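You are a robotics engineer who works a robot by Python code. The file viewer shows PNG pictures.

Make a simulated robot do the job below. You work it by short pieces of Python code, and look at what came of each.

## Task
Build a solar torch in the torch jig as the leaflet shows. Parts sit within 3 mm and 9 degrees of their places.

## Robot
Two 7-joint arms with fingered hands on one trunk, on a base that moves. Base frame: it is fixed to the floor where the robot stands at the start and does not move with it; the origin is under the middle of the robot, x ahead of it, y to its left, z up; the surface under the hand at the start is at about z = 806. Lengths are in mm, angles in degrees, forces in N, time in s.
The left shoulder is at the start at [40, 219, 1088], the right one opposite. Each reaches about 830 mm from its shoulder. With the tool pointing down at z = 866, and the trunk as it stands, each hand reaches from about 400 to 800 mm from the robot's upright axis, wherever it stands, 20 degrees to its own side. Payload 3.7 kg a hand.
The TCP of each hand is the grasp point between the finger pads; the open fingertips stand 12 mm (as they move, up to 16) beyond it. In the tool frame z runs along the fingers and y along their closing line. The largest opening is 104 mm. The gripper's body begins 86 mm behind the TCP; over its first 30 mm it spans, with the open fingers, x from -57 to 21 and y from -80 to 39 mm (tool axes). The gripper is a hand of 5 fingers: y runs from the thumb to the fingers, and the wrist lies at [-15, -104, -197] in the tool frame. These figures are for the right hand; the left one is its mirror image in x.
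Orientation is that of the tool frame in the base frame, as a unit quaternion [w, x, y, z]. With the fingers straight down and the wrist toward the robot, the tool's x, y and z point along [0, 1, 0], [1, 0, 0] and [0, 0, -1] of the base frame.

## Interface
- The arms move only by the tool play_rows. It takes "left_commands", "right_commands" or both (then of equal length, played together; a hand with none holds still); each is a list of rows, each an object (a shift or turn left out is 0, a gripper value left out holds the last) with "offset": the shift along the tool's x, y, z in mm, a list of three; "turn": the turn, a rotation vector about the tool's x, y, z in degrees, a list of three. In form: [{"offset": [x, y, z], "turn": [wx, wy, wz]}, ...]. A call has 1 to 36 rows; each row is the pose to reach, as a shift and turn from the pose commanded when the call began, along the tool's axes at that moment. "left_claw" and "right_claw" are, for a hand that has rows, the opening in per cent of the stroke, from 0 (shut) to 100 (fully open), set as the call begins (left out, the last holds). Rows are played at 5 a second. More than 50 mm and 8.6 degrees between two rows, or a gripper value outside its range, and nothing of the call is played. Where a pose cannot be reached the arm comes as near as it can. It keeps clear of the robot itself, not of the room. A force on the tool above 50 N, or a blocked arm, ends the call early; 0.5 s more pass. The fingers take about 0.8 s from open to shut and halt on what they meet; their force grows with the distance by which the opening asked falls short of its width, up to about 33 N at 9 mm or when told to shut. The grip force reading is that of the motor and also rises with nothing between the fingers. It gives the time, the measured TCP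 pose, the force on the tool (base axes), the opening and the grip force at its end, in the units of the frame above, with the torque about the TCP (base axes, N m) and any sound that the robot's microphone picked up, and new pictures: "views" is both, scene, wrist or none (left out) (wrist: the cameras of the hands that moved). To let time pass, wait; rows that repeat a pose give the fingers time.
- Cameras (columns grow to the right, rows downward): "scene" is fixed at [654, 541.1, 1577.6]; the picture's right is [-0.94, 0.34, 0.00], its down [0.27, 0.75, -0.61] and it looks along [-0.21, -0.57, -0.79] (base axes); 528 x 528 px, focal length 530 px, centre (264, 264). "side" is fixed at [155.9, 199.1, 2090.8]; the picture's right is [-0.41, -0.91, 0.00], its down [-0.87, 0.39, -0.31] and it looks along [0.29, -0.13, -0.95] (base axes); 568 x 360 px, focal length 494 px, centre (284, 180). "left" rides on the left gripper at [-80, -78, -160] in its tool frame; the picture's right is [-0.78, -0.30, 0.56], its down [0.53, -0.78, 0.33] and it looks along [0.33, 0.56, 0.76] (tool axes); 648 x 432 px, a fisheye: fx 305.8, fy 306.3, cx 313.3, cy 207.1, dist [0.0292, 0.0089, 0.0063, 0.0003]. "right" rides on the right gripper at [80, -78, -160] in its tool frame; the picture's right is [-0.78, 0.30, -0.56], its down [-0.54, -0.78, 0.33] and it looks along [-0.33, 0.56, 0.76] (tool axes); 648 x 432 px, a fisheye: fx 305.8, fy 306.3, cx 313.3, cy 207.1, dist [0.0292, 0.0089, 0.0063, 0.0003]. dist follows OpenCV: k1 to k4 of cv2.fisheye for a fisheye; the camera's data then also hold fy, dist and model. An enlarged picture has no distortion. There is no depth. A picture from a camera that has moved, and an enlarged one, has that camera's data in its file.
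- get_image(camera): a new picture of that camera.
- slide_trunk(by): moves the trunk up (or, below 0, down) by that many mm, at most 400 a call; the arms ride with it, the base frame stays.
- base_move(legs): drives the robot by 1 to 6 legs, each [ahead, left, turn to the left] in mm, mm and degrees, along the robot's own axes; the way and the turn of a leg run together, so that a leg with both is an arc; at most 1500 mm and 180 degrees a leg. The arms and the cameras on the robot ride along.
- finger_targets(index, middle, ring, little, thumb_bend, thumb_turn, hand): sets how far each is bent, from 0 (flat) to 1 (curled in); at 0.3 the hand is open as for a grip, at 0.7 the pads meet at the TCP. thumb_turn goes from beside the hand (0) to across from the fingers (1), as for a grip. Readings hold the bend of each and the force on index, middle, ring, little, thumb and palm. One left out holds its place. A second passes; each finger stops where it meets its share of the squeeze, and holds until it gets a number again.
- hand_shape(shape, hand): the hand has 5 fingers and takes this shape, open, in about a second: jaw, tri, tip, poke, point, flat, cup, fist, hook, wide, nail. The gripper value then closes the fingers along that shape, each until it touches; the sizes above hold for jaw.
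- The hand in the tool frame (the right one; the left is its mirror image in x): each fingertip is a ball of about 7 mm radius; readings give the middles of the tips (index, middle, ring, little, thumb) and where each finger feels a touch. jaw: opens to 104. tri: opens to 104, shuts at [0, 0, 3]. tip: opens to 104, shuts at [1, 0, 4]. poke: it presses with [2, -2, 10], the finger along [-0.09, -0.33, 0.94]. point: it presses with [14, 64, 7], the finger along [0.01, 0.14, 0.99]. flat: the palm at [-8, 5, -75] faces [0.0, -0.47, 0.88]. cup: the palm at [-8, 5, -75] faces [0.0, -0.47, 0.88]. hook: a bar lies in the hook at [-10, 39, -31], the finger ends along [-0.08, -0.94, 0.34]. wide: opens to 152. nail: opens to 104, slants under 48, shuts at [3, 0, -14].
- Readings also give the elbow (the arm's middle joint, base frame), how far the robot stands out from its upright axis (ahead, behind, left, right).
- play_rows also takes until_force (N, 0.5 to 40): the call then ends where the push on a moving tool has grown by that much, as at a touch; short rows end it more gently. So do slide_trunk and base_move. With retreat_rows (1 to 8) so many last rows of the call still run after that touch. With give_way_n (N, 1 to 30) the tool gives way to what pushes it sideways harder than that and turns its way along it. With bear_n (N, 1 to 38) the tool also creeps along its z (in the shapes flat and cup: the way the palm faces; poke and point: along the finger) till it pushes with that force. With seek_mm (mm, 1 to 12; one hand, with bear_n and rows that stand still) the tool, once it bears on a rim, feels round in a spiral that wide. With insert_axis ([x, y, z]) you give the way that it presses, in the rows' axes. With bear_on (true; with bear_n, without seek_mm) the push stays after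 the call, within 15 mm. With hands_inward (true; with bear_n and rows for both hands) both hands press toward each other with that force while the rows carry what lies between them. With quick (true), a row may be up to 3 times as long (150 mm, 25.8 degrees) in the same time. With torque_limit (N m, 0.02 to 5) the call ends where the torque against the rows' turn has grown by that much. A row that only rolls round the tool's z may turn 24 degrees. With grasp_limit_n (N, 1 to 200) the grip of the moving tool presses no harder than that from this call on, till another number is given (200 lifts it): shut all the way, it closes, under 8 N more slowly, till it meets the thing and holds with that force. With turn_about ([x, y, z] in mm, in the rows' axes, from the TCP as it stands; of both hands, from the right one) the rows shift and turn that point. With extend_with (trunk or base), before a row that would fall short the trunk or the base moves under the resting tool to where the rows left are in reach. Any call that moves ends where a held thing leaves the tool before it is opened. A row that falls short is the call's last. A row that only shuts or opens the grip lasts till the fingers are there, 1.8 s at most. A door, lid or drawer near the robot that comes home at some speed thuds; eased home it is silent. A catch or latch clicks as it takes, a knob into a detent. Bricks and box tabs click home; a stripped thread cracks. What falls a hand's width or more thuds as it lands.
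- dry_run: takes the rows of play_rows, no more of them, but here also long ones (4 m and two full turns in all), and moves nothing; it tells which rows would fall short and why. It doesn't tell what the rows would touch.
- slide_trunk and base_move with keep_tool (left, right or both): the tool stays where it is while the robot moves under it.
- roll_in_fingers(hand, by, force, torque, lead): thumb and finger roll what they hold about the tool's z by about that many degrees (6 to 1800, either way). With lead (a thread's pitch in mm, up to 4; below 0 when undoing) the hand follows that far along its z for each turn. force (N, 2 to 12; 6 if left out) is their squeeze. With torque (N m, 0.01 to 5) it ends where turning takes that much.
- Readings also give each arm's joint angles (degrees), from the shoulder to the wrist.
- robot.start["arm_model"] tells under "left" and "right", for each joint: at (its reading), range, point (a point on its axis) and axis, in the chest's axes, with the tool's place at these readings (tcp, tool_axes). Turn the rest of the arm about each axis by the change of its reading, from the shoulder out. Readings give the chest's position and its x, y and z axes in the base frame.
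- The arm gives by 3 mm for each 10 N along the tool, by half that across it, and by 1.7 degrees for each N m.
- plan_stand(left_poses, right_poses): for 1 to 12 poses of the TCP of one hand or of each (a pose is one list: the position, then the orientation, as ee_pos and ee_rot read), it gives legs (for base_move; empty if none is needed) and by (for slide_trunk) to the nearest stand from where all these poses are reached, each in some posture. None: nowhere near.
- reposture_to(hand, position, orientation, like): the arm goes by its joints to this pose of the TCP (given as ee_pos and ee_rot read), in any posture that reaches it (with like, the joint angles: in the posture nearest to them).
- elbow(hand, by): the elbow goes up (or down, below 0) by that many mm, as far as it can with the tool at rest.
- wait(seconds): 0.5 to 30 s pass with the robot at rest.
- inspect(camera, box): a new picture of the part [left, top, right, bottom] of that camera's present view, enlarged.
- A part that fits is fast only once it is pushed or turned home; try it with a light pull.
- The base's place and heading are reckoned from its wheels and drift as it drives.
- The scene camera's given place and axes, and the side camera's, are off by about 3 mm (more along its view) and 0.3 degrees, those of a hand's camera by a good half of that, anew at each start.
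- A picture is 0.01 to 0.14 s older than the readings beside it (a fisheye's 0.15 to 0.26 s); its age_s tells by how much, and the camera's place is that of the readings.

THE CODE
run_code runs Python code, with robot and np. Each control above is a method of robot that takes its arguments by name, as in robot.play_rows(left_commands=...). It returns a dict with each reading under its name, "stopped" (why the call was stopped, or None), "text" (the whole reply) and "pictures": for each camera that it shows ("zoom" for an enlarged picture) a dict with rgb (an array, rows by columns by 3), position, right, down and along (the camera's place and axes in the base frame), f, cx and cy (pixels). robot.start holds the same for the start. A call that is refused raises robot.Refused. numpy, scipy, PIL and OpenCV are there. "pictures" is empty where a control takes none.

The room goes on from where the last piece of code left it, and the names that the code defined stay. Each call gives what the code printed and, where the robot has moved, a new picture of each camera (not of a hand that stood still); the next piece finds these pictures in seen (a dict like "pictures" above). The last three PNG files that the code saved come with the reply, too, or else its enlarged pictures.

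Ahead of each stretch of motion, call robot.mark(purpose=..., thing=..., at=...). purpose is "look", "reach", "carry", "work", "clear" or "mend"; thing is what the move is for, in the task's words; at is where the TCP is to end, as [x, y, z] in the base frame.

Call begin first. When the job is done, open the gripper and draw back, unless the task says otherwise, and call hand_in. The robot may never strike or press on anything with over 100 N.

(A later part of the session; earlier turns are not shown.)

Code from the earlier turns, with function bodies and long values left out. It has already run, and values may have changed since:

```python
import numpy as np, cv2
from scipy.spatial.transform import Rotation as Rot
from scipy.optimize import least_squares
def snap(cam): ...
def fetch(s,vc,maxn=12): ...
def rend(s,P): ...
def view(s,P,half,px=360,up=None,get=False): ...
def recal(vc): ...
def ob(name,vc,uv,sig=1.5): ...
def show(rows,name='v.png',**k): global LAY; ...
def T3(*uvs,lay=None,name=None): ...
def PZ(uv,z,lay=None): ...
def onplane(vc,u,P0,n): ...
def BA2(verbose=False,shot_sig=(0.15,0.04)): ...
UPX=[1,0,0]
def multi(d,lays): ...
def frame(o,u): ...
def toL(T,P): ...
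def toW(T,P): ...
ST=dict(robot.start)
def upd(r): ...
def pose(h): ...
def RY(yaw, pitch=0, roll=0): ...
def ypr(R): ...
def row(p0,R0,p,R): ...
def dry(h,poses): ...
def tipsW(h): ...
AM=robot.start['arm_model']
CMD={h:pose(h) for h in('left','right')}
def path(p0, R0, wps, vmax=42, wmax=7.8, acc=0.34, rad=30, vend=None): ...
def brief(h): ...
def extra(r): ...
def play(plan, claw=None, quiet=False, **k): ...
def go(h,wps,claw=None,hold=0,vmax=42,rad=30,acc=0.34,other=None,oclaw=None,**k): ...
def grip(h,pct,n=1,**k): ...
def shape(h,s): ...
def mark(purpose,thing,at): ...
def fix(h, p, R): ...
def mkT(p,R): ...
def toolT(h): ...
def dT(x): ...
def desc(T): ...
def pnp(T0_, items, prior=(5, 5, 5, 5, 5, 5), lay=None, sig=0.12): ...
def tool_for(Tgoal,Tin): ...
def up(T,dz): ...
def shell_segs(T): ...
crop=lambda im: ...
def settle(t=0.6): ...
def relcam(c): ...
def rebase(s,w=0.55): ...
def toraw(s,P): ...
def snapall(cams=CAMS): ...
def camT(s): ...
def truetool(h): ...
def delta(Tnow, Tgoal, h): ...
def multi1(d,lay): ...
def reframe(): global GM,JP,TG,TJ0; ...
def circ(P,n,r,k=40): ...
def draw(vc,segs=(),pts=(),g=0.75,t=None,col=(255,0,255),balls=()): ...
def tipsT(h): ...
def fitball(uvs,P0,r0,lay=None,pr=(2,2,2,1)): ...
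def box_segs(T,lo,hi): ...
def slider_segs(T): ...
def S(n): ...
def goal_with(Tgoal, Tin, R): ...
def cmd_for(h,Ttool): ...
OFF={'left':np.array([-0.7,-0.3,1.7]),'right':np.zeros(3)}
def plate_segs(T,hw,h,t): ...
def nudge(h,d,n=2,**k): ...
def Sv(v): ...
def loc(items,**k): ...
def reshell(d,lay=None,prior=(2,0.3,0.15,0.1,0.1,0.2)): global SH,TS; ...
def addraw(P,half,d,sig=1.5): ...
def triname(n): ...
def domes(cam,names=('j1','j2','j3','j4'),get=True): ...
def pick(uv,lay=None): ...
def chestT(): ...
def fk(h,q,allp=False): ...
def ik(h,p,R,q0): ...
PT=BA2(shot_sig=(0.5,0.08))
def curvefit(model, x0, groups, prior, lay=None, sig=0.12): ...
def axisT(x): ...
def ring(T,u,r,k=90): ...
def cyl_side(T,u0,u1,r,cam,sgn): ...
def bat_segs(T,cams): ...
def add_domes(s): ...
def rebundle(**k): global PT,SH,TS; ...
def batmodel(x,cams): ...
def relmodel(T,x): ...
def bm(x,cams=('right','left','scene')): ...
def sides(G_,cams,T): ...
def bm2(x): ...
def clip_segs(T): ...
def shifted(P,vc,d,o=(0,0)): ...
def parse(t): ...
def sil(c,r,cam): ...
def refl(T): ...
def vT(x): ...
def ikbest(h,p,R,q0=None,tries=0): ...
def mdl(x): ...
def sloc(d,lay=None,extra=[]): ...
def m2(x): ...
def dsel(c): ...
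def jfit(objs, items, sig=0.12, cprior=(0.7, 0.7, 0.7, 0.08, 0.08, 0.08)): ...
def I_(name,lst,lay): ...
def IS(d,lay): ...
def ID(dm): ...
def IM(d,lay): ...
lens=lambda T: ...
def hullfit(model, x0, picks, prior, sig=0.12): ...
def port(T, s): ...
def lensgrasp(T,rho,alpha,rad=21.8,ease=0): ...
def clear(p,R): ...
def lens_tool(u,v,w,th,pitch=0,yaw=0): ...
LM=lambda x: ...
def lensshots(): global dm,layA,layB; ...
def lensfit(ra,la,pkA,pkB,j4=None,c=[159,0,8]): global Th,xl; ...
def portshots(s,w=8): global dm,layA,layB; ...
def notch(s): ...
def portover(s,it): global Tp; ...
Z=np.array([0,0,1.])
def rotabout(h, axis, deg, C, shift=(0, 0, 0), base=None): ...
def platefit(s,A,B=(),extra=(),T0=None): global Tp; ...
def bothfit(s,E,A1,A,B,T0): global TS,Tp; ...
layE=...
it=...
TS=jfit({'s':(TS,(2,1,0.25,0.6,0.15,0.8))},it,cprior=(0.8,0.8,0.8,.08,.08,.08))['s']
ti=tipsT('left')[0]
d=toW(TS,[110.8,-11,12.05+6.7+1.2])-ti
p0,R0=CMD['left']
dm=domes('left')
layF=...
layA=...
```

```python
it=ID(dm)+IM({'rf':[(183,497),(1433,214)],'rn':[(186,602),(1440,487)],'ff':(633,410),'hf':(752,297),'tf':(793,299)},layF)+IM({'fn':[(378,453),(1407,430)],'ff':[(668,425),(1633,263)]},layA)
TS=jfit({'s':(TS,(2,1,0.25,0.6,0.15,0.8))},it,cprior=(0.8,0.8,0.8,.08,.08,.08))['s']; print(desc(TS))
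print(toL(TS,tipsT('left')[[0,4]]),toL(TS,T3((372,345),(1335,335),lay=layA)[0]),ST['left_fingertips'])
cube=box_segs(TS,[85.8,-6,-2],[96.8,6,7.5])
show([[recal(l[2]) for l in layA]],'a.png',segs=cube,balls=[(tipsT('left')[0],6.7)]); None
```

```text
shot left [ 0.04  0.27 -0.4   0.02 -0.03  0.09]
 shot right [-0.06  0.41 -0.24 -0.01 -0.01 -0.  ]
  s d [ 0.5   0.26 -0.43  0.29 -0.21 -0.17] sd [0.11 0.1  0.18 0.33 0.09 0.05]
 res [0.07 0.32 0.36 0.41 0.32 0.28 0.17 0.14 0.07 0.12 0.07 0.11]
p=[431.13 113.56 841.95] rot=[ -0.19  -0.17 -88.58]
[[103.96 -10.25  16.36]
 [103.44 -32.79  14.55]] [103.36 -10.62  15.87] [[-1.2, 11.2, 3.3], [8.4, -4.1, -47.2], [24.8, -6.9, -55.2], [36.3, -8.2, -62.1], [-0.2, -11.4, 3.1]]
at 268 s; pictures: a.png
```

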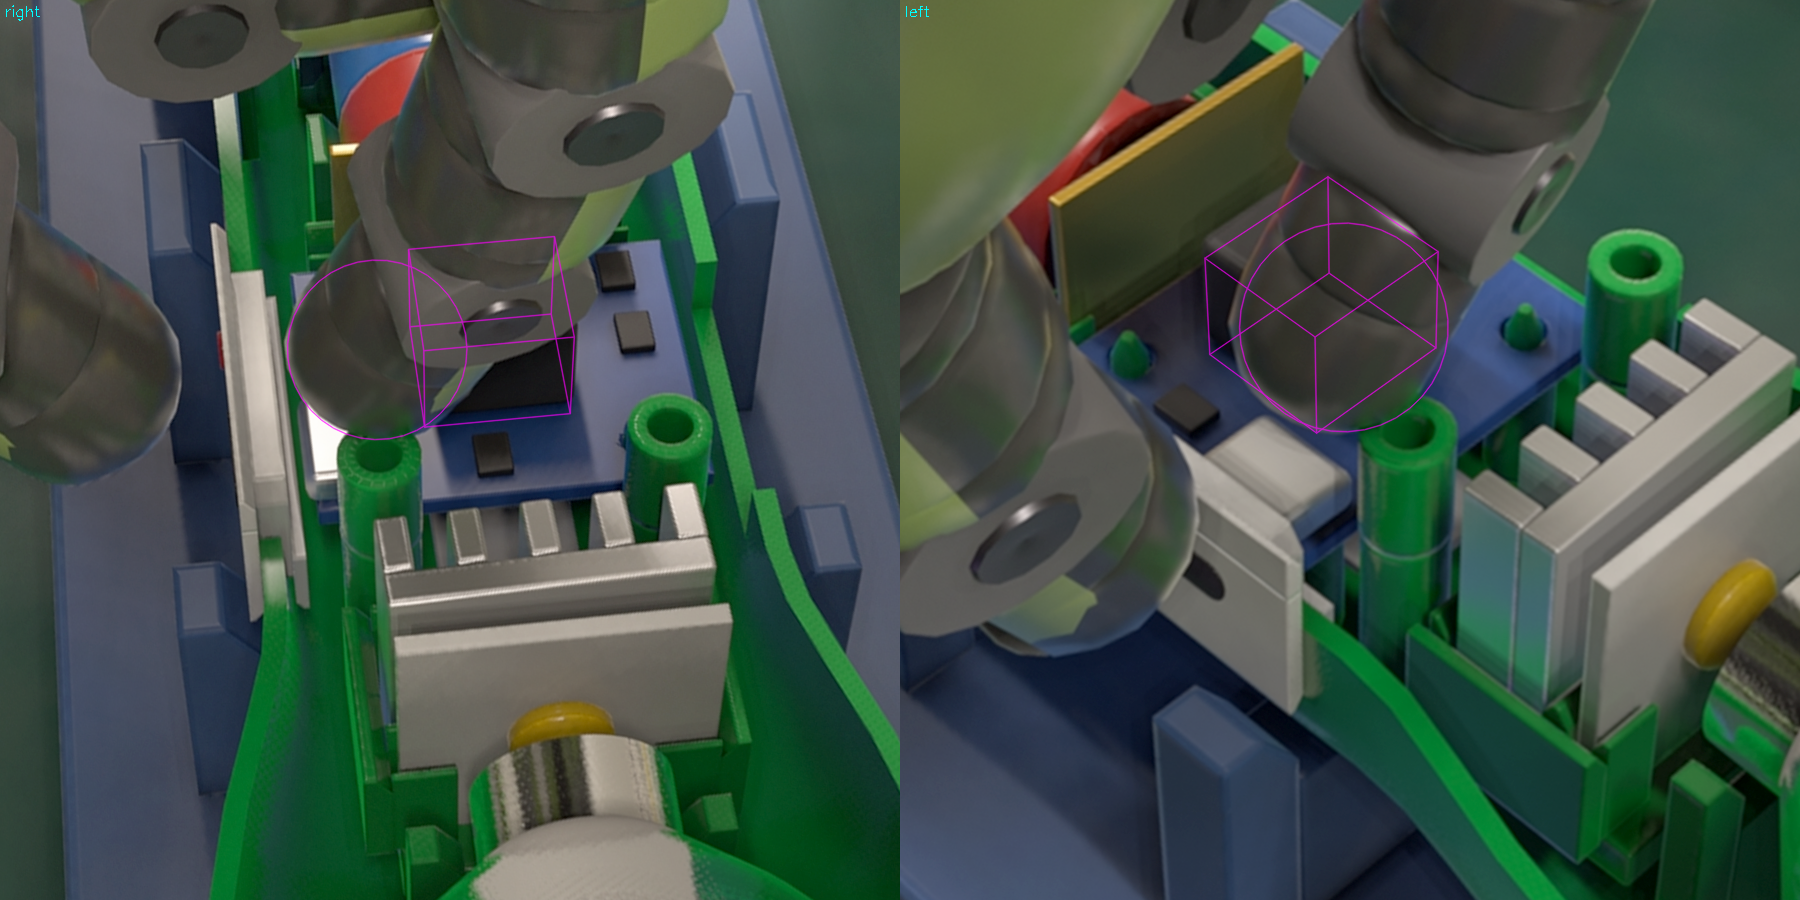

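```python
p0,R0=CMD['left']; mark('mend','green shell',p0+Sv([-7.5,2.3,-3.6]))
rows=[(p0+Sv(d),R0) for d in ([-0.6,0.8,0.3],[-0.9,2.3,-1.0],[-1.0,2.5,-3.0],[-1.6,2.5,-3.6],[-3.0,2.4,-3.6],[-4.5,2.3,-3.6],[-6,2.2,-3.6],[-7.3,2.1,-3.6],[-7.3,2.1,-3.6])]
r=play({'left':rows},{'left':22},until_force=3.5)
snapall(); dm=domes('left')
layF=show([[view('scene',toW(TS,[78,0,0]),100,950,UPX,get=True),view('side',toW(TS,[-5,0,-5]),32,800,UPX,get=True)]],'b.png')
layA=show([[view('right',toW(TS,[105,-5,5]),35,900,Z,get=True),view('left',toW(TS,[105,-10,5]),30,900,Z,get=True)]],'a.png')
```

```text
left p=[413.5  17.2 859.7] ypr=[ 2.61 -5.46  8.23] F=[-0.3 -0.3  1.2] gap=22.1 grip=0.1 ff=[1.4, 0.1, 0.0, 0.0, 0.0, 0.1] err [-0.6  -0.58  1.52]
  t 271.1 stopped: stopped in row 9 (left hand): the force on the tool changed by as much as was asked; the commanded pose now lies on the row's line, as far along as the tool got | left_touch: [[1.7, 18.9, 11.9], -, -, -, -] | left joints allow a turn about the tool's z of: [210.0, -70.0] | stopped in row 9 (left hand): the force on the tool changed by as much as was asked; the commanded pose now lies on the row's line, as far along as the tool got
left domes [('j3', [-0.15, 0.08])]
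at 271 s; pictures: scene, left, side, b.png, a.png
```

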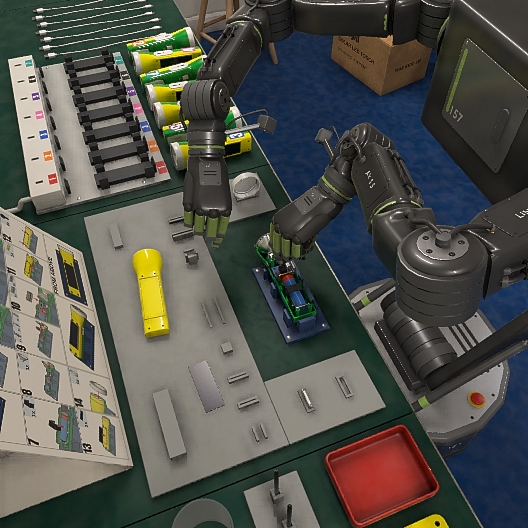

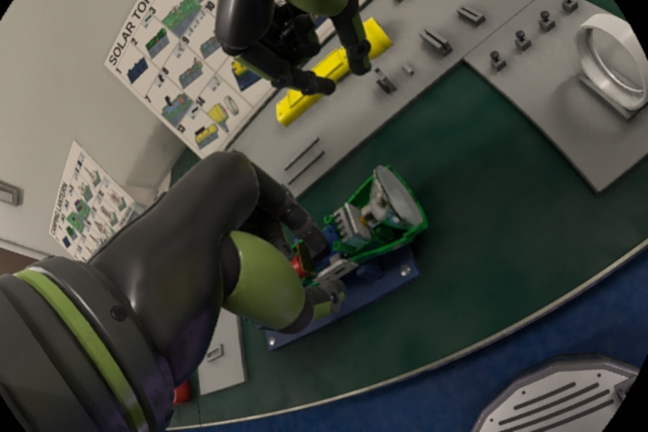

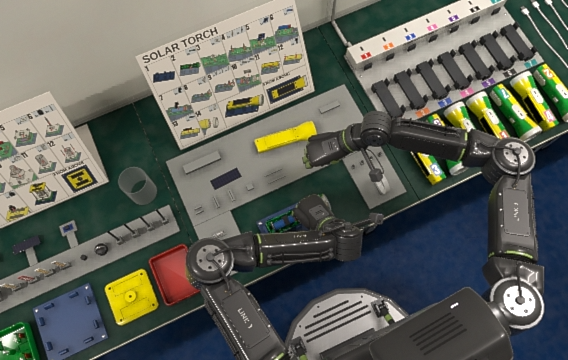

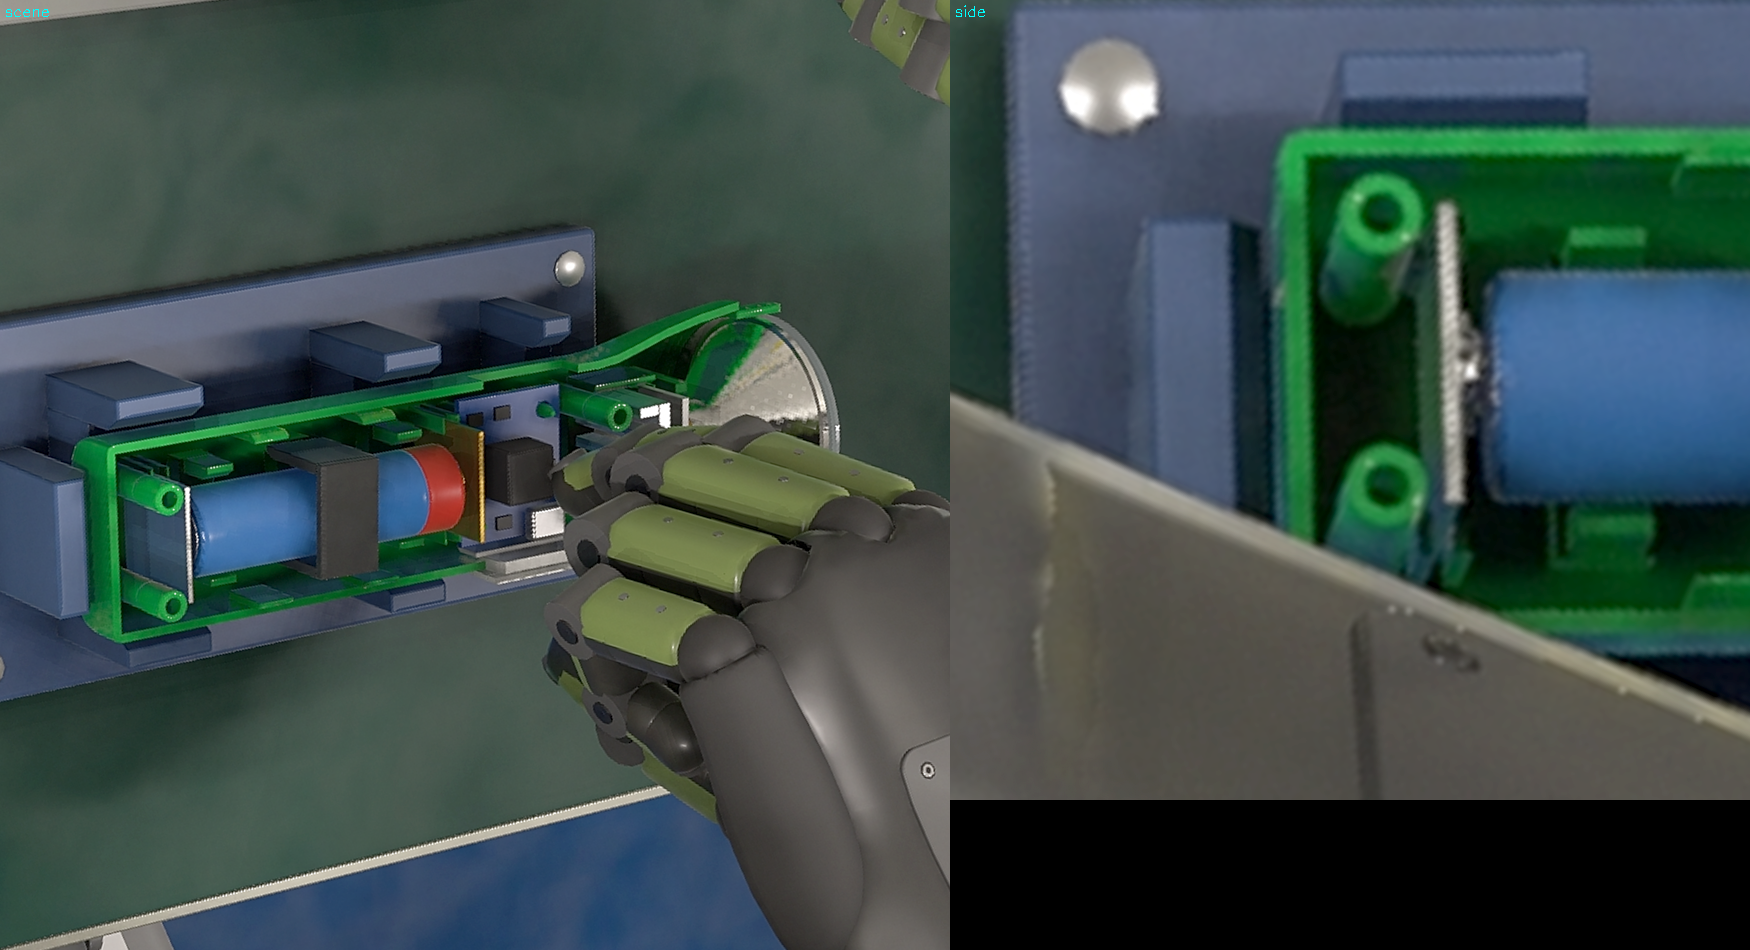

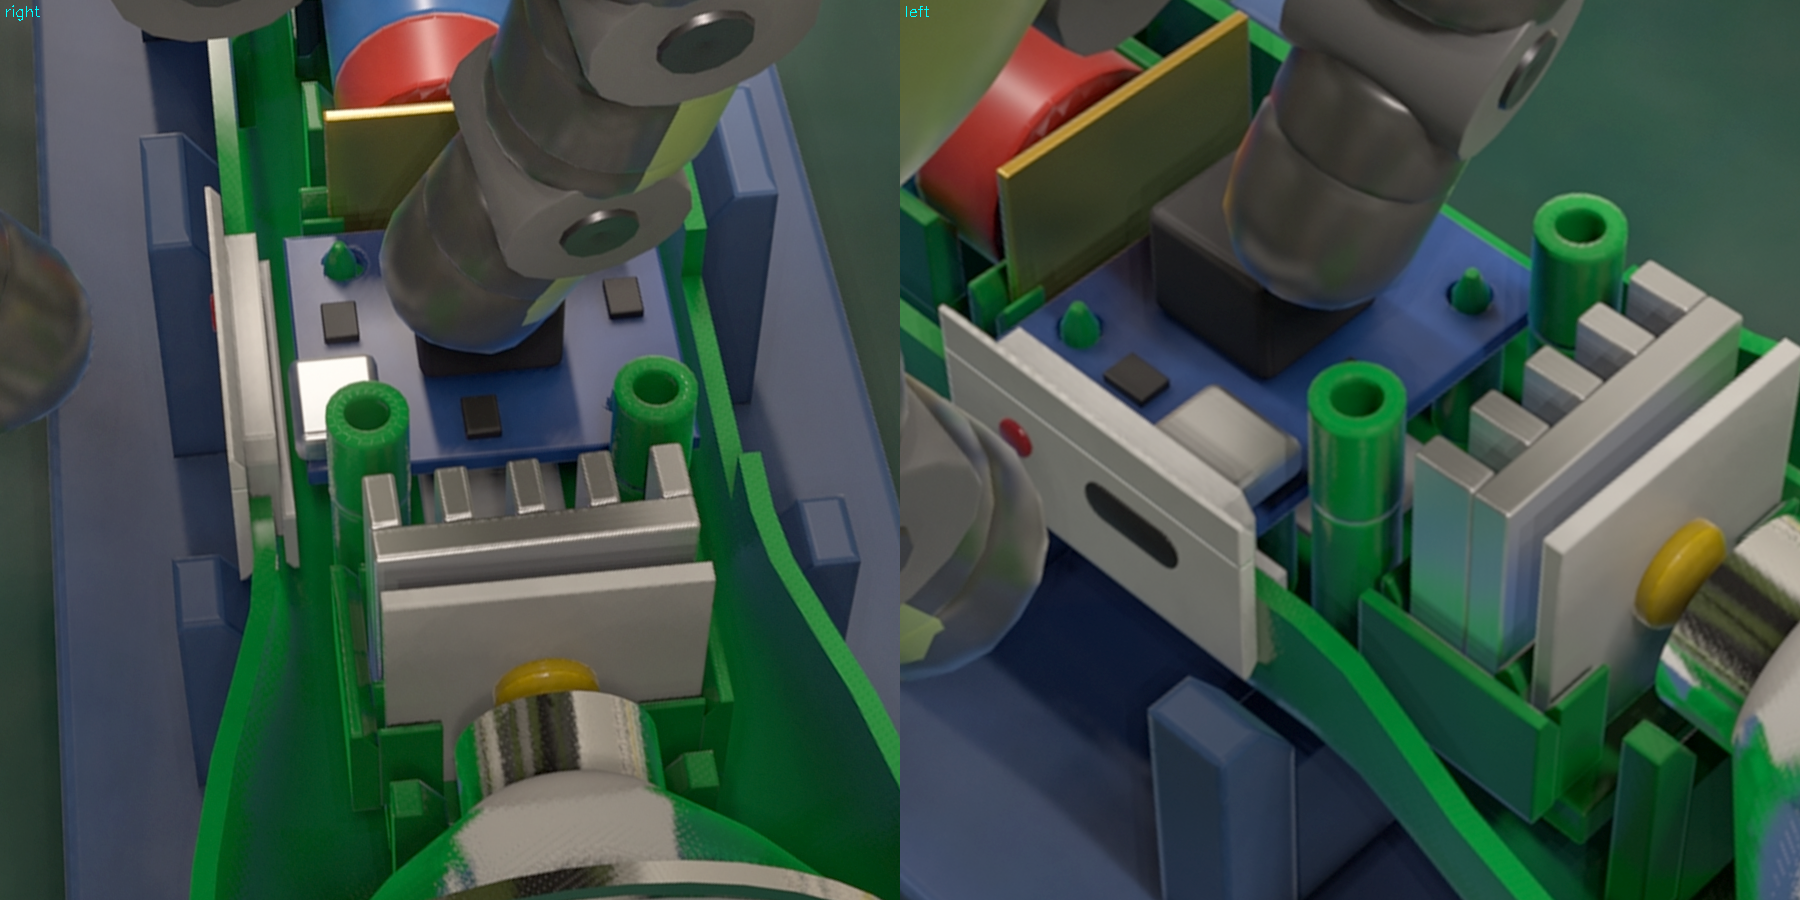

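```python
it=ID(dm)+IM({'rf':[(166,498),(1380,211)],'rn':[(171,604),(1388,485)],'ff':(617,415),'hf':(738,303),'tf':(779,305)},layF)+IM({'fn':[(367,411),(1357,396)],'ff':[(655,387),(1580,227)]},layA)
TS[2,3]=842.5
TS=jfit({'s':(TS,(4,1,0.15,0.5,0.1,1.2))},it,cprior=(0.8,0.8,0.8,.08,.08,.08))['s']; print(desc(TS))
print({k:PT[k] for k in PT if k.startswith('B') and '_' in k})
print(ST['left_joint angles'],AM['left']['range'])
pB=np.array([478.7,247.8,823]); RB=RY(-174.5,-4.6); pN=toW(TS,[96,19.6,9])
p0,R0=CMD['left']
print(dry('left',[(p0+[0,10,40],R0),(np.array([450,130,905.]),RY(-85,-4.6)),(pB+[0,0,40],RB),(pB,RB),(pB+[0,0,70],RB),(pN+[0,0,40],RY(-175,-4.6)),(pN,RY(-175,-4.6))]))
for p in (pB,pN):
    print(ikbest('left',p,RB))
```

```text
shot left [0.1  0.31 0.36 0.03 0.01 0.03]
 shot right [ 0.06  0.28 -0.08 -0.01  0.   -0.  ]
  s d [-3.59  0.33 -0.31 -0.44  0.05 -0.4 ] sd [0.08 0.09 0.14 0.29 0.07 0.04]
 res [0.04 0.29 0.16 0.09 0.34 0.46 0.19 0.11 0.04 0.09 0.04 0.05]
p=[431.37 117.15 842.18] rot=[ -0.51   0.21 -88.98]
{'Bcore_py_in': array([476.44, 258.64, 820.49]), 'Bcore_my_in': array([477.21, 237.02, 820.81]), 'Bridge_py': array([479.98, 262.35, 822.9 ]), 'Bridge_my': array([480.73, 233.36, 822.82]), 'Bhold_my_in': array([471.76, 228.85, 810.65]), 'Binfl_py': array([475.5 , 261.56, 813.71])}
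[90.1, 14.3, -103.8, 120.3, 45.5, -99.9, 107.6] [[-66.0, 170.0], [-23.0, 147.0], [-147.0, 147.0], [2.0, 144.0], [-164.0, 164.0], [-115.0, 115.0], [-172.0, 172.0]]
every row is in reach
left fingertips at the last pose, as now bent (base frame): [[434.0, 20.0, 848.0], [461.0, 13.0, 897.0], [466.0, -2.0, 906.0], [468.0, -13.0, 912.0], [472.0, 23.0, 846.0]]
(array([  81.25,   26.3 ,  -94.08,   49.71,  110.16, -115.  , -148.05]), np.float64(0.09411124192897609), np.float64(1.4847501006443053e-10))
(array([ 100.83,   -7.27, -142.16,   46.78,  -14.25,   96.05,   36.83]), np.float64(0.08247101102700977), np.float64(4.83602570115815))
at 271 s; pictures: scene, side
```

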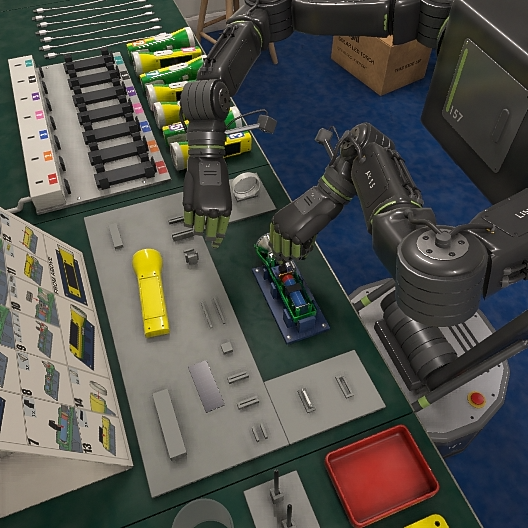

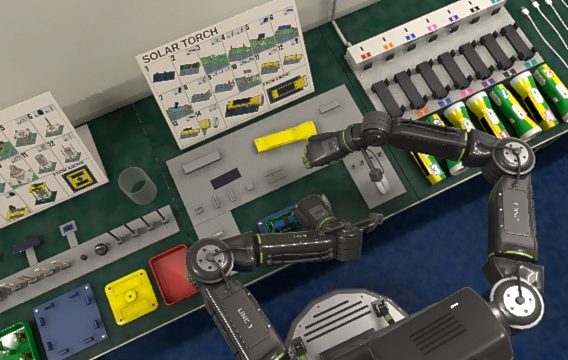

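```python
def simpath(h,wps,q=None,n=6):
    q=np.array(ST[h+'_joint angles'],float) if q is None else q; p0,R0=pose(h)
    for p,R in wps:
        rv=Rot.from_matrix(R@R0.T).as_rotvec(); em=0
        for t in np.linspace(0,1,n+1)[1:]:
            q,e=ik(h,p0+(p-p0)*t,Rot.from_rotvec(rv*t).as_matrix()@R0,q); em=max(em,e)
        P=fk(h,q,True)[1]
        print(np.round(p),np.round(ypr(R)),np.round(q),round(em,1),'elbow',np.round(P[3]),'wrist',np.round(P[5])); p0,R0=np.array(p,float),R
    return q
for roll in (0,10,-10):
    print('roll',roll); RB=RY(-174.5,-4.6,roll)
    simpath('left',[(p0+[0,10,40],R0),(np.array([450,130,905.]),RY(-85,-4.6)),(pB+[0,0,40],RB),(pB,RB),(pB+[0,0,70],RB),(pN+[0,0,40],RB),(pN,RB)])
    print(dry('left',[(p0+[0,10,40],R0),(np.array([450,130,905.]),RY(-85,-4.6)),(pB+[0,0,40],RB),(pB+[0,0,-6],RB),(pB+[3,3,-6],RY(-177,-7,roll)),(pB+[0,0,70],RB),(pN+[0,0,40],RB),(pN,RB),(pN+[3,-3,-3],RY(-178,-8,roll))])[:200])
```

```text
roll 0
[414.  27. 900.] [ 3. -5.  8.] [  94.   17. -100.  122.   51. -101.  105.] 0.0 elbow [ 348.  292. 1134.] wrist [ 291.    8. 1086.]
[450. 130. 905.] [-85.  -5.  -0.] [ 86.  53. -89. 102. 115. -56. -45.] 0.0 elbow [ 247.  459. 1101.] wrist [ 454.  251. 1093.]
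[479. 248. 863.] [-174.   -5.    0.] [  89.   27. -102.   53.  119. -115. -147.] 0.0 elbow [ 330.  347. 1104.] wrist [ 599.  244. 1051.]
[479. 248. 823.] [-174.   -5.    0.] [  85.   26. -103.   50.  117. -112. -150.] 0.0 elbow [ 331.  340. 1084.] wrist [ 600.  244. 1011.]
[479. 248. 893.] [-174.   -5.    0.] [  95.   27. -109.   54.  125. -115. -147.] 0.0 elbow [ 329.  347. 1132.] wrist [ 599.  244. 1081.]
[453.  22. 891.] [-174.   -5.    0.] [  92.    2. -104.   49.  134. -107. -127.] 0.0 elbow [ 357.  211. 1122.] wrist [ 574.   18. 1080.]
[453.  22. 851.] [-174.   -5.    0.] [  88.    1. -106.   47.  132. -105. -129.] 0.0 elbow [ 356.  206. 1100.] wrist [ 574.   18. 1040.]
left hand would fall short: row 5, 6, 9 (row 5: joint 3, 7 at its end (1 is at the shoulder); short by 2.0 mm and 34.0 degrees; another posture of the arm reaches the last pose; with extend_with the r
roll 10
[414.  27. 900.] [ 3. -5.  8.] [  94.   17. -100.  122.   51. -101.  105.] 0.0 elbow [ 348.  292. 1134.] wrist [ 291.    8. 1086.]
[450. 130. 905.] [-85.  -5.  -0.] [ 86.  53. -89. 102. 115. -56. -45.] 0.0 elbow [ 247.  459. 1101.] wrist [ 454.  251. 1093.]
[479. 248. 863.] [-174.   -5.   10.] [  85.   31.  -94.   53.  119. -115. -151.] 0.0 elbow [ 319.  367. 1090.] wrist [ 596.  279. 1051.]
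[479. 248. 823.] [-174.   -5.   10.] [  82.   30.  -95.   50.  117. -112. -155.] 0.0 elbow [ 321.  360. 1071.] wrist [ 596.  279. 1011.]
[479. 248. 893.] [-174.   -5.   10.] [  91.   32. -101.   54.  125. -115. -151.] 0.0 elbow [ 319.  369. 1117.] wrist [ 596.  279. 1081.]
[453.  22. 891.] [-174.   -5.   10.] [  90.    9.  -97.   56.  133. -102. -129.] 0.0 elbow [ 355.  250. 1110.] wrist [ 570.   52. 1079.]
[453.  22. 851.] [-174.   -5.   10.] [  86.    8.  -99.   54.  130. -100. -132.] 0.0 elbow [ 355.  245. 1089.] wrist [ 570.   52. 1039.]
left hand would fall short: row 9 (row 9: the arm would meet the other arm; short by 1.0 mm and 108.0 degrees; another posture of the arm reaches the last pose; with extend_with the robot looks for a 
roll -10
[414.  27. 900.] [ 3. -5.  8.] [  94.   17. -100.  122.   51. -101.  105.] 0.0 elbow [ 348.  292. 1134.] wrist [ 291.    8. 1086.]
[450. 130. 905.] [-85.  -5.  -0.] [ 86.  53. -89. 102. 115. -56. -45.] 0.0 elbow [ 247.  459. 1101.] wrist [ 454.  251. 1093.]
[479. 248. 863.] [-174.   -5.  -10.] [  92.   22. -111.   51.  120. -115. -143.] 0.0 elbow [ 340.  321. 1116.] wrist [ 602.  211. 1046.]
[479. 248. 823.] [-174.   -5.  -10.] [  88.   21. -112.   48.  118. -112. -146.] 0.0 elbow [ 342.  313. 1094.] wrist [ 602.  211. 1006.]
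[479. 248. 893.] [-174.   -5.  -10.] [  98.   22. -118.   53.  126. -115. -144.] 0.0 elbow [ 339.  320. 1145.] wrist [ 602.  211. 1076.]
[453.  22. 891.] [-174.   -5.  -10.] [  93.   -6. -112.   39.  136. -113. -126.] 0.0 elbow [ 352.  167. 1125.] wrist [ 576.  -16. 1074.]
[453.  22. 851.] [-174.   -5.  -10.] [  89.   -8. -114.   36.  134. -110. -129.] 0.0 elbow [ 351.  160. 1102.] wrist [ 576.  -16. 1034.]
left hand would fall short: row 5, 6, 9 (row 5: joint 3, 7 at its end (1 is at the shoulder); short by 2.0 mm and 49.0 degrees; the last pose is in reach with the trunk moved by -50.0 mm; with extend_
at 271 s; pictures: scene, side
```

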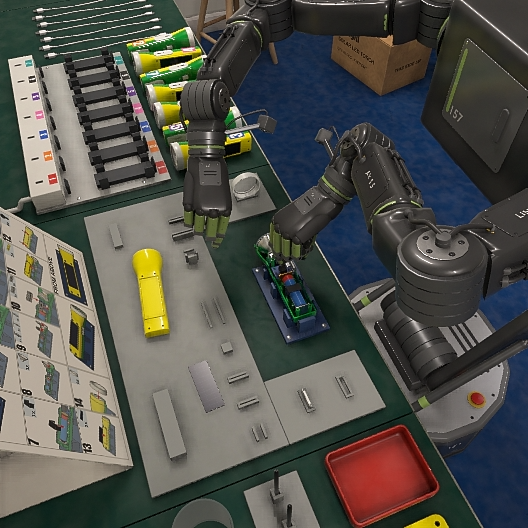

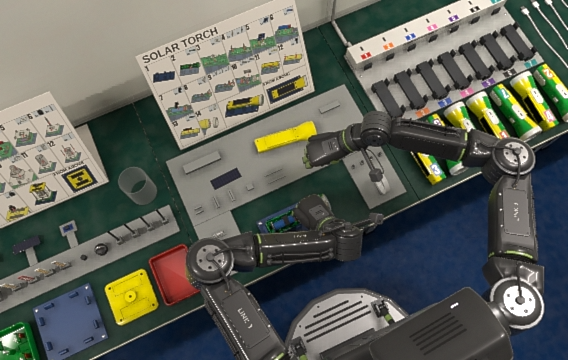

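```python
def row(p0,R0,p,R,prev=None):
    rv=Rot.from_matrix(R0.T@R).as_rotvec(degrees=True)
    return dict(offset=[float(a) for a in R0.T@(np.asarray(p,float)-p0)],turn=[float(a) for a in rv])
def pathE(p0,e0,wps,**k):
    # path with yaw/pitch/roll interpolation (for turns near or over 180 deg): wps (p,(y,p,r)[,v])
    S=0.45; fake=lambda e:Rot.from_rotvec(np.radians(np.array(e,float)-e0)*S).as_matrix()
    out=path(p0,np.eye(3),[(w[0],fake(w[1]))+tuple(w[2:]) for w in wps],wmax=k.pop('wmax',7.8)*S,**k)
    return [(p,RY(*(np.array(e0)+Rot.from_matrix(R).as_rotvec(degrees=True)/S))) for p,R in out]
def eul(R):
    # exact inverse of RY
    f=lambda e:Rot.from_matrix(RY(*e).T@R).as_rotvec(); return least_squares(f,ypr(R)).x
eB=(-174.6,-4.6,9); RB=RY(*eB); PB=np.array([478.85,243.8,819.5]); pB=PB-RB@np.array([-0.8,0.1,3.6])
p0,R0=CMD['left']; e0=eul(R0); print(e0,pB)
PL=pathE(p0,e0,[(p0+[0,-1.5,22],e0,10),(np.array([440,95,925.]),(-55,-4.6,5)),(pB+[0,0,45],(-166,-4.6,9)),(pB+[0,0,4],eB,9)],rad=[12,50,25]); PL+=[PL[-1]]*2
PR=path(*CMD['right'],[(np.array([570,-92,882.]),CMD['right'][1])],vmax=15)
print(len(PL),len(PR),max(np.degrees(Rot.from_matrix(a[1].T@b[1]).magnitude()) for a,b in zip(PL,PL[1:])),np.degrees(Rot.from_matrix(R0.T@RB).magnitude()))
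print([np.round(row(p0,R0,p,R)['turn']).tolist() for p,R in PL[-9:]])
print(robot.dry_run(left_commands=[row(p0,R0,p,R) for p,R in PL[:36]])['text'][:300])
```

```text
[ 2.61 -5.47  8.24] [479.26 243.61 823.16]
31 5 7.709779613989244 177.1474635447713
[[-23.0, -14.0, 156.0], [-24.0, -14.0, 162.0], [-25.0, -15.0, 167.0], [-26.0, -15.0, 170.0], [-26.0, -15.0, 172.0], [-26.0, -15.0, 174.0], [-26.0, -16.0, 174.0], [-26.0, -16.0, 174.0], [-26.0, -16.0, 174.0]]
every row is in reach
left fingertips at the last pose, as now bent (base frame): [[462.0, 241.0, 823.0], [488.0, 243.0, 873.0], [493.0, 229.0, 885.0], [495.0, 219.0, 892.0], [499.0, 245.0, 821.0]]
at 271 s; pictures: scene, side
```

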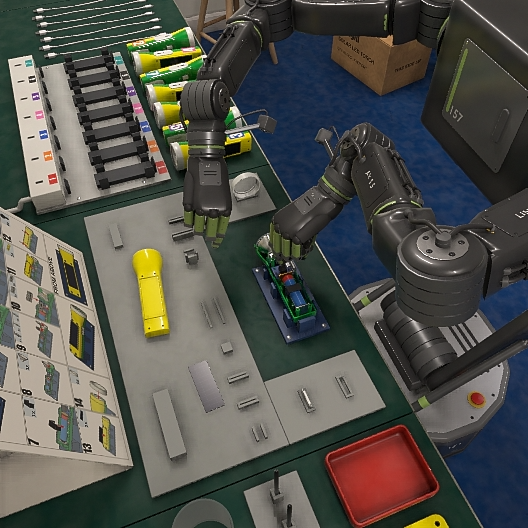

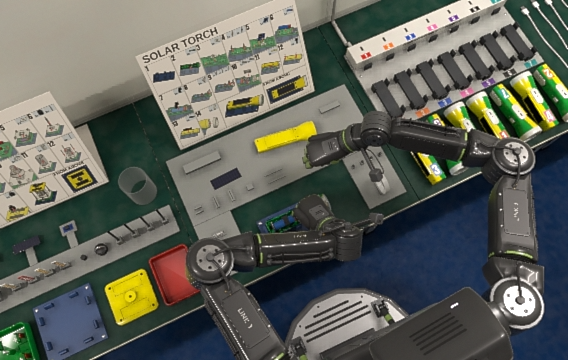

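```python
mark('reach','blank port plate',pB)
r=play({'left':PL,'right':PR})
print(ST['left_joint angles'])
snapall()
Pb=np.array([478.5,246,816])
layA=show([[view('left',Pb,28,800,Z,get=True),view('scene',Pb,28,600,UPX,get=True),view('side',Pb,28,500,UPX,get=True)]],'a.png',pts=[PT[k] for k in PT if k.startswith('B') and '_' in k],balls=[(tipsT('left')[0],6.7),(tipsT('left')[4],8.1)])
layE=show([[view('scene',toW(TS,[78,0,0]),100,950,UPX,get=True),view('right',toW(TS,[100,0,0]),70,950,Z,get=True)]],'c.png')
```

```text
left p=[479.4 241.8 825.7] ypr=[-174.75   -4.64    9.05] F=[ 0.  -0.1 -0.2] gap=23.5 grip=0.0 ff=[0.0, 0.0, 0.0, 0.0, 0.1, 0.1] err [ 0.14 -1.81 -1.46]
right p=[569.1 -92.7 880.9] ypr=[80.07 -6.01 -8.23] F=[ 0.8 -0.9  0.3] gap=11.4 grip=0.0 ff=[0.0, 0.0, 0.0, 0.1, 0.0, 0.0] err [-0.9 -0.7 -1.1]
  t 278.2 stopped: None | left_mean force: [0.19, -0.08, -0.1] | right_mean force: [0.09, -0.06, -0.37] | left joints allow a turn about the tool's z of: [20.0, -130.0] | right joints allow a turn about the tool's z of: [210.0, -110.0]
[81.5, 29.5, -96.2, 51.3, 117.0, -110.7, -153.4]
at 278 s; pictures: scene, right, left, side, a.png, c.png
```

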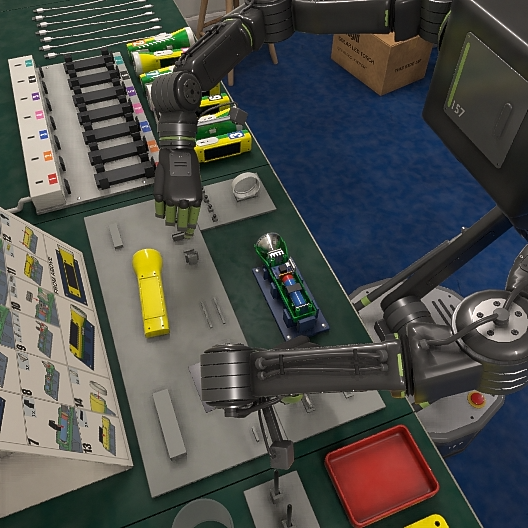

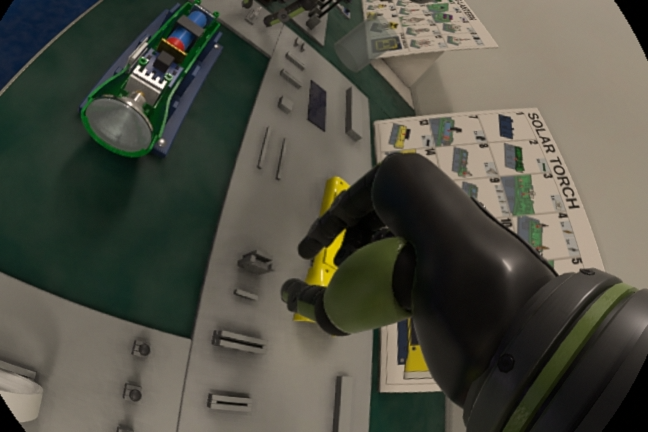

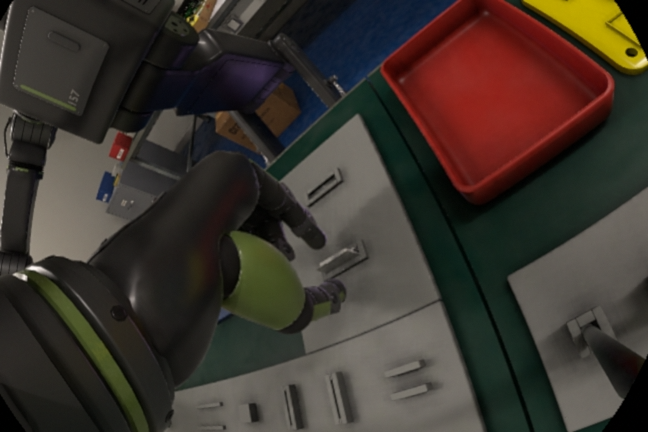

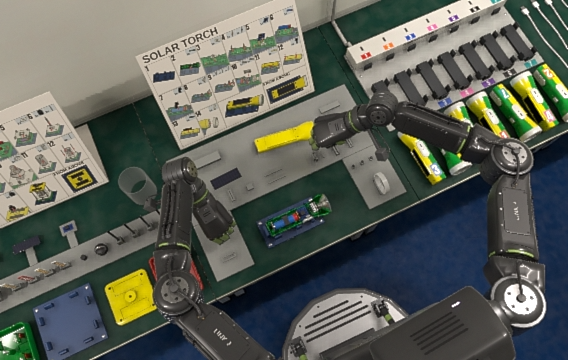

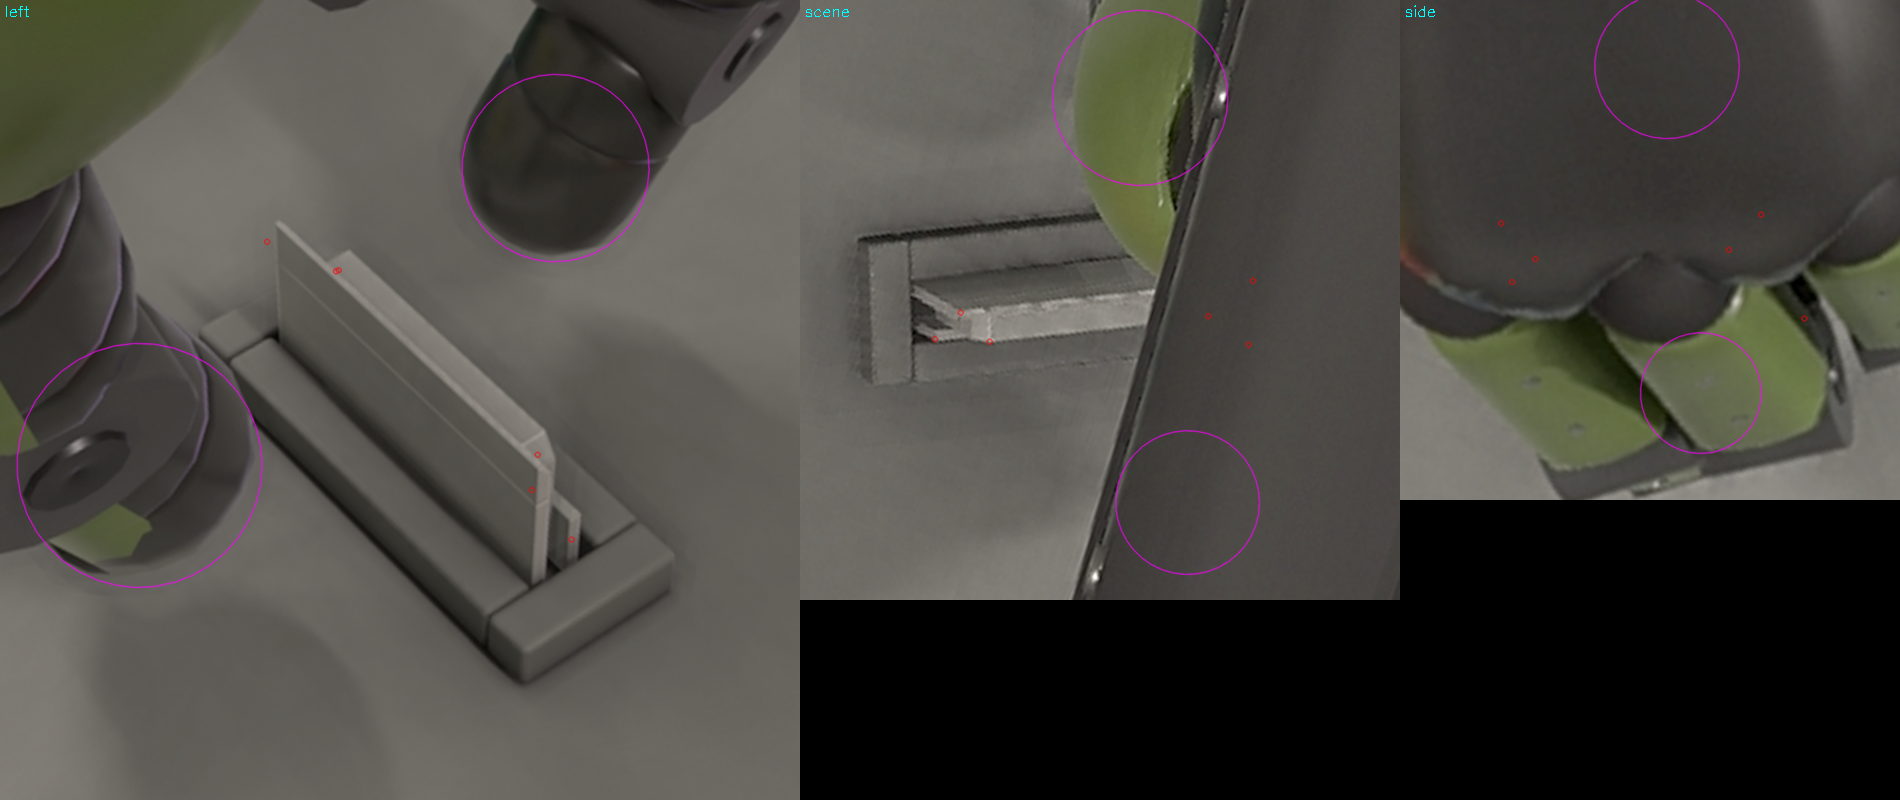

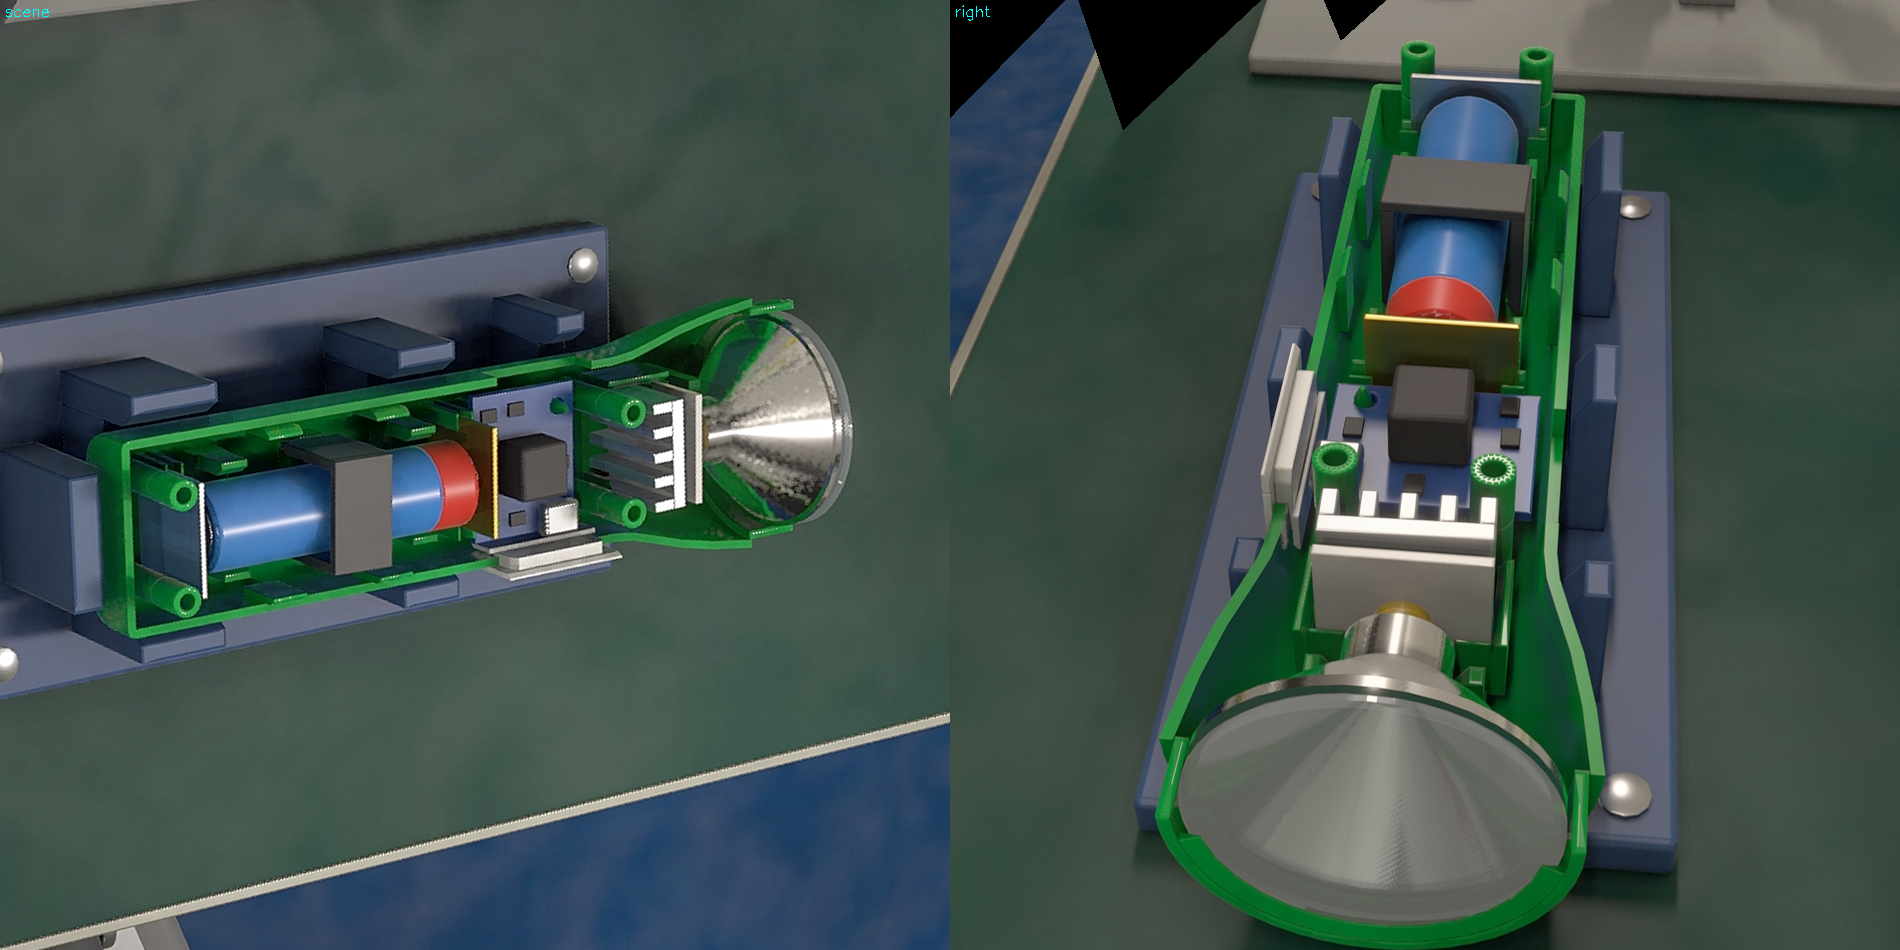

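```python
it=[(None,PT[k],pick(u,layA)) for k,u in dict(Bridge_my=(278,222),Bridge_py=(540,467),Bcore_my_in=(350,251),Bcore_py_in=(545,430),Binfl_py=(576,514)).items()]
_=jfit({},it,cprior=(1.3,1.3,1.3,.08,.08,.08)); Tt=truetool('left'); print('pinch now',toW(Tt,[-0.8,0.1,3.6]),'want',PB,'OFF',OFF['left'],tipsT('left')[[0,4]])
dmr=domes('right')
it=ID(dmr)+IM({'rf':[(182,494),(1537,55)],'rn':[(186,600),(1417,49)],'ff':[(631,411),(1493,467)],'fn':[(632,512),(1335,457)],'hf':(751,299),'tf':(793,301),'hn':(751,546),'tn':(793,531)},layE)+[(None,PT['j2'],pick((1626,794),layE))]
TS=jfit({'s':(TS,(2,1,0.5,0.6,0.2,1))},it,cprior=(0.8,0.8,0.8,.08,.08,.08))['s']; print(desc(TS))
```

```text
shot left [ 1.07  0.46 -2.88 -0.02  0.01 -0.01]
 res [0.02 0.1  0.13 0.08 0.19]
pinch now [480.89 244.31 823.16] want [478.85 243.8  819.5 ] OFF [ 2.04  0.51 -0.34] [[462.46 242.05 824.34]
 [500.7  245.89 821.91]]
right domes []
 shot right [-0.45 -0.44  1.4  -0.12 -0.03  0.06]
  s d [ 0.05 -0.05 -0.01  0.26  0.03  0.05] sd [0.11 0.1  0.2  0.17 0.06 0.04]
 res [0.09 0.09 0.1  0.11 0.4  0.14 0.31 0.15 0.09 0.1  0.12 0.38 0.1 ]
p=[431.33 117.1  842.17] rot=[ -0.28   0.03 -88.92]
at 278 s; pictures: 2624_zoom.png, 2625_zoom.png, 2626_zoom.png
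```

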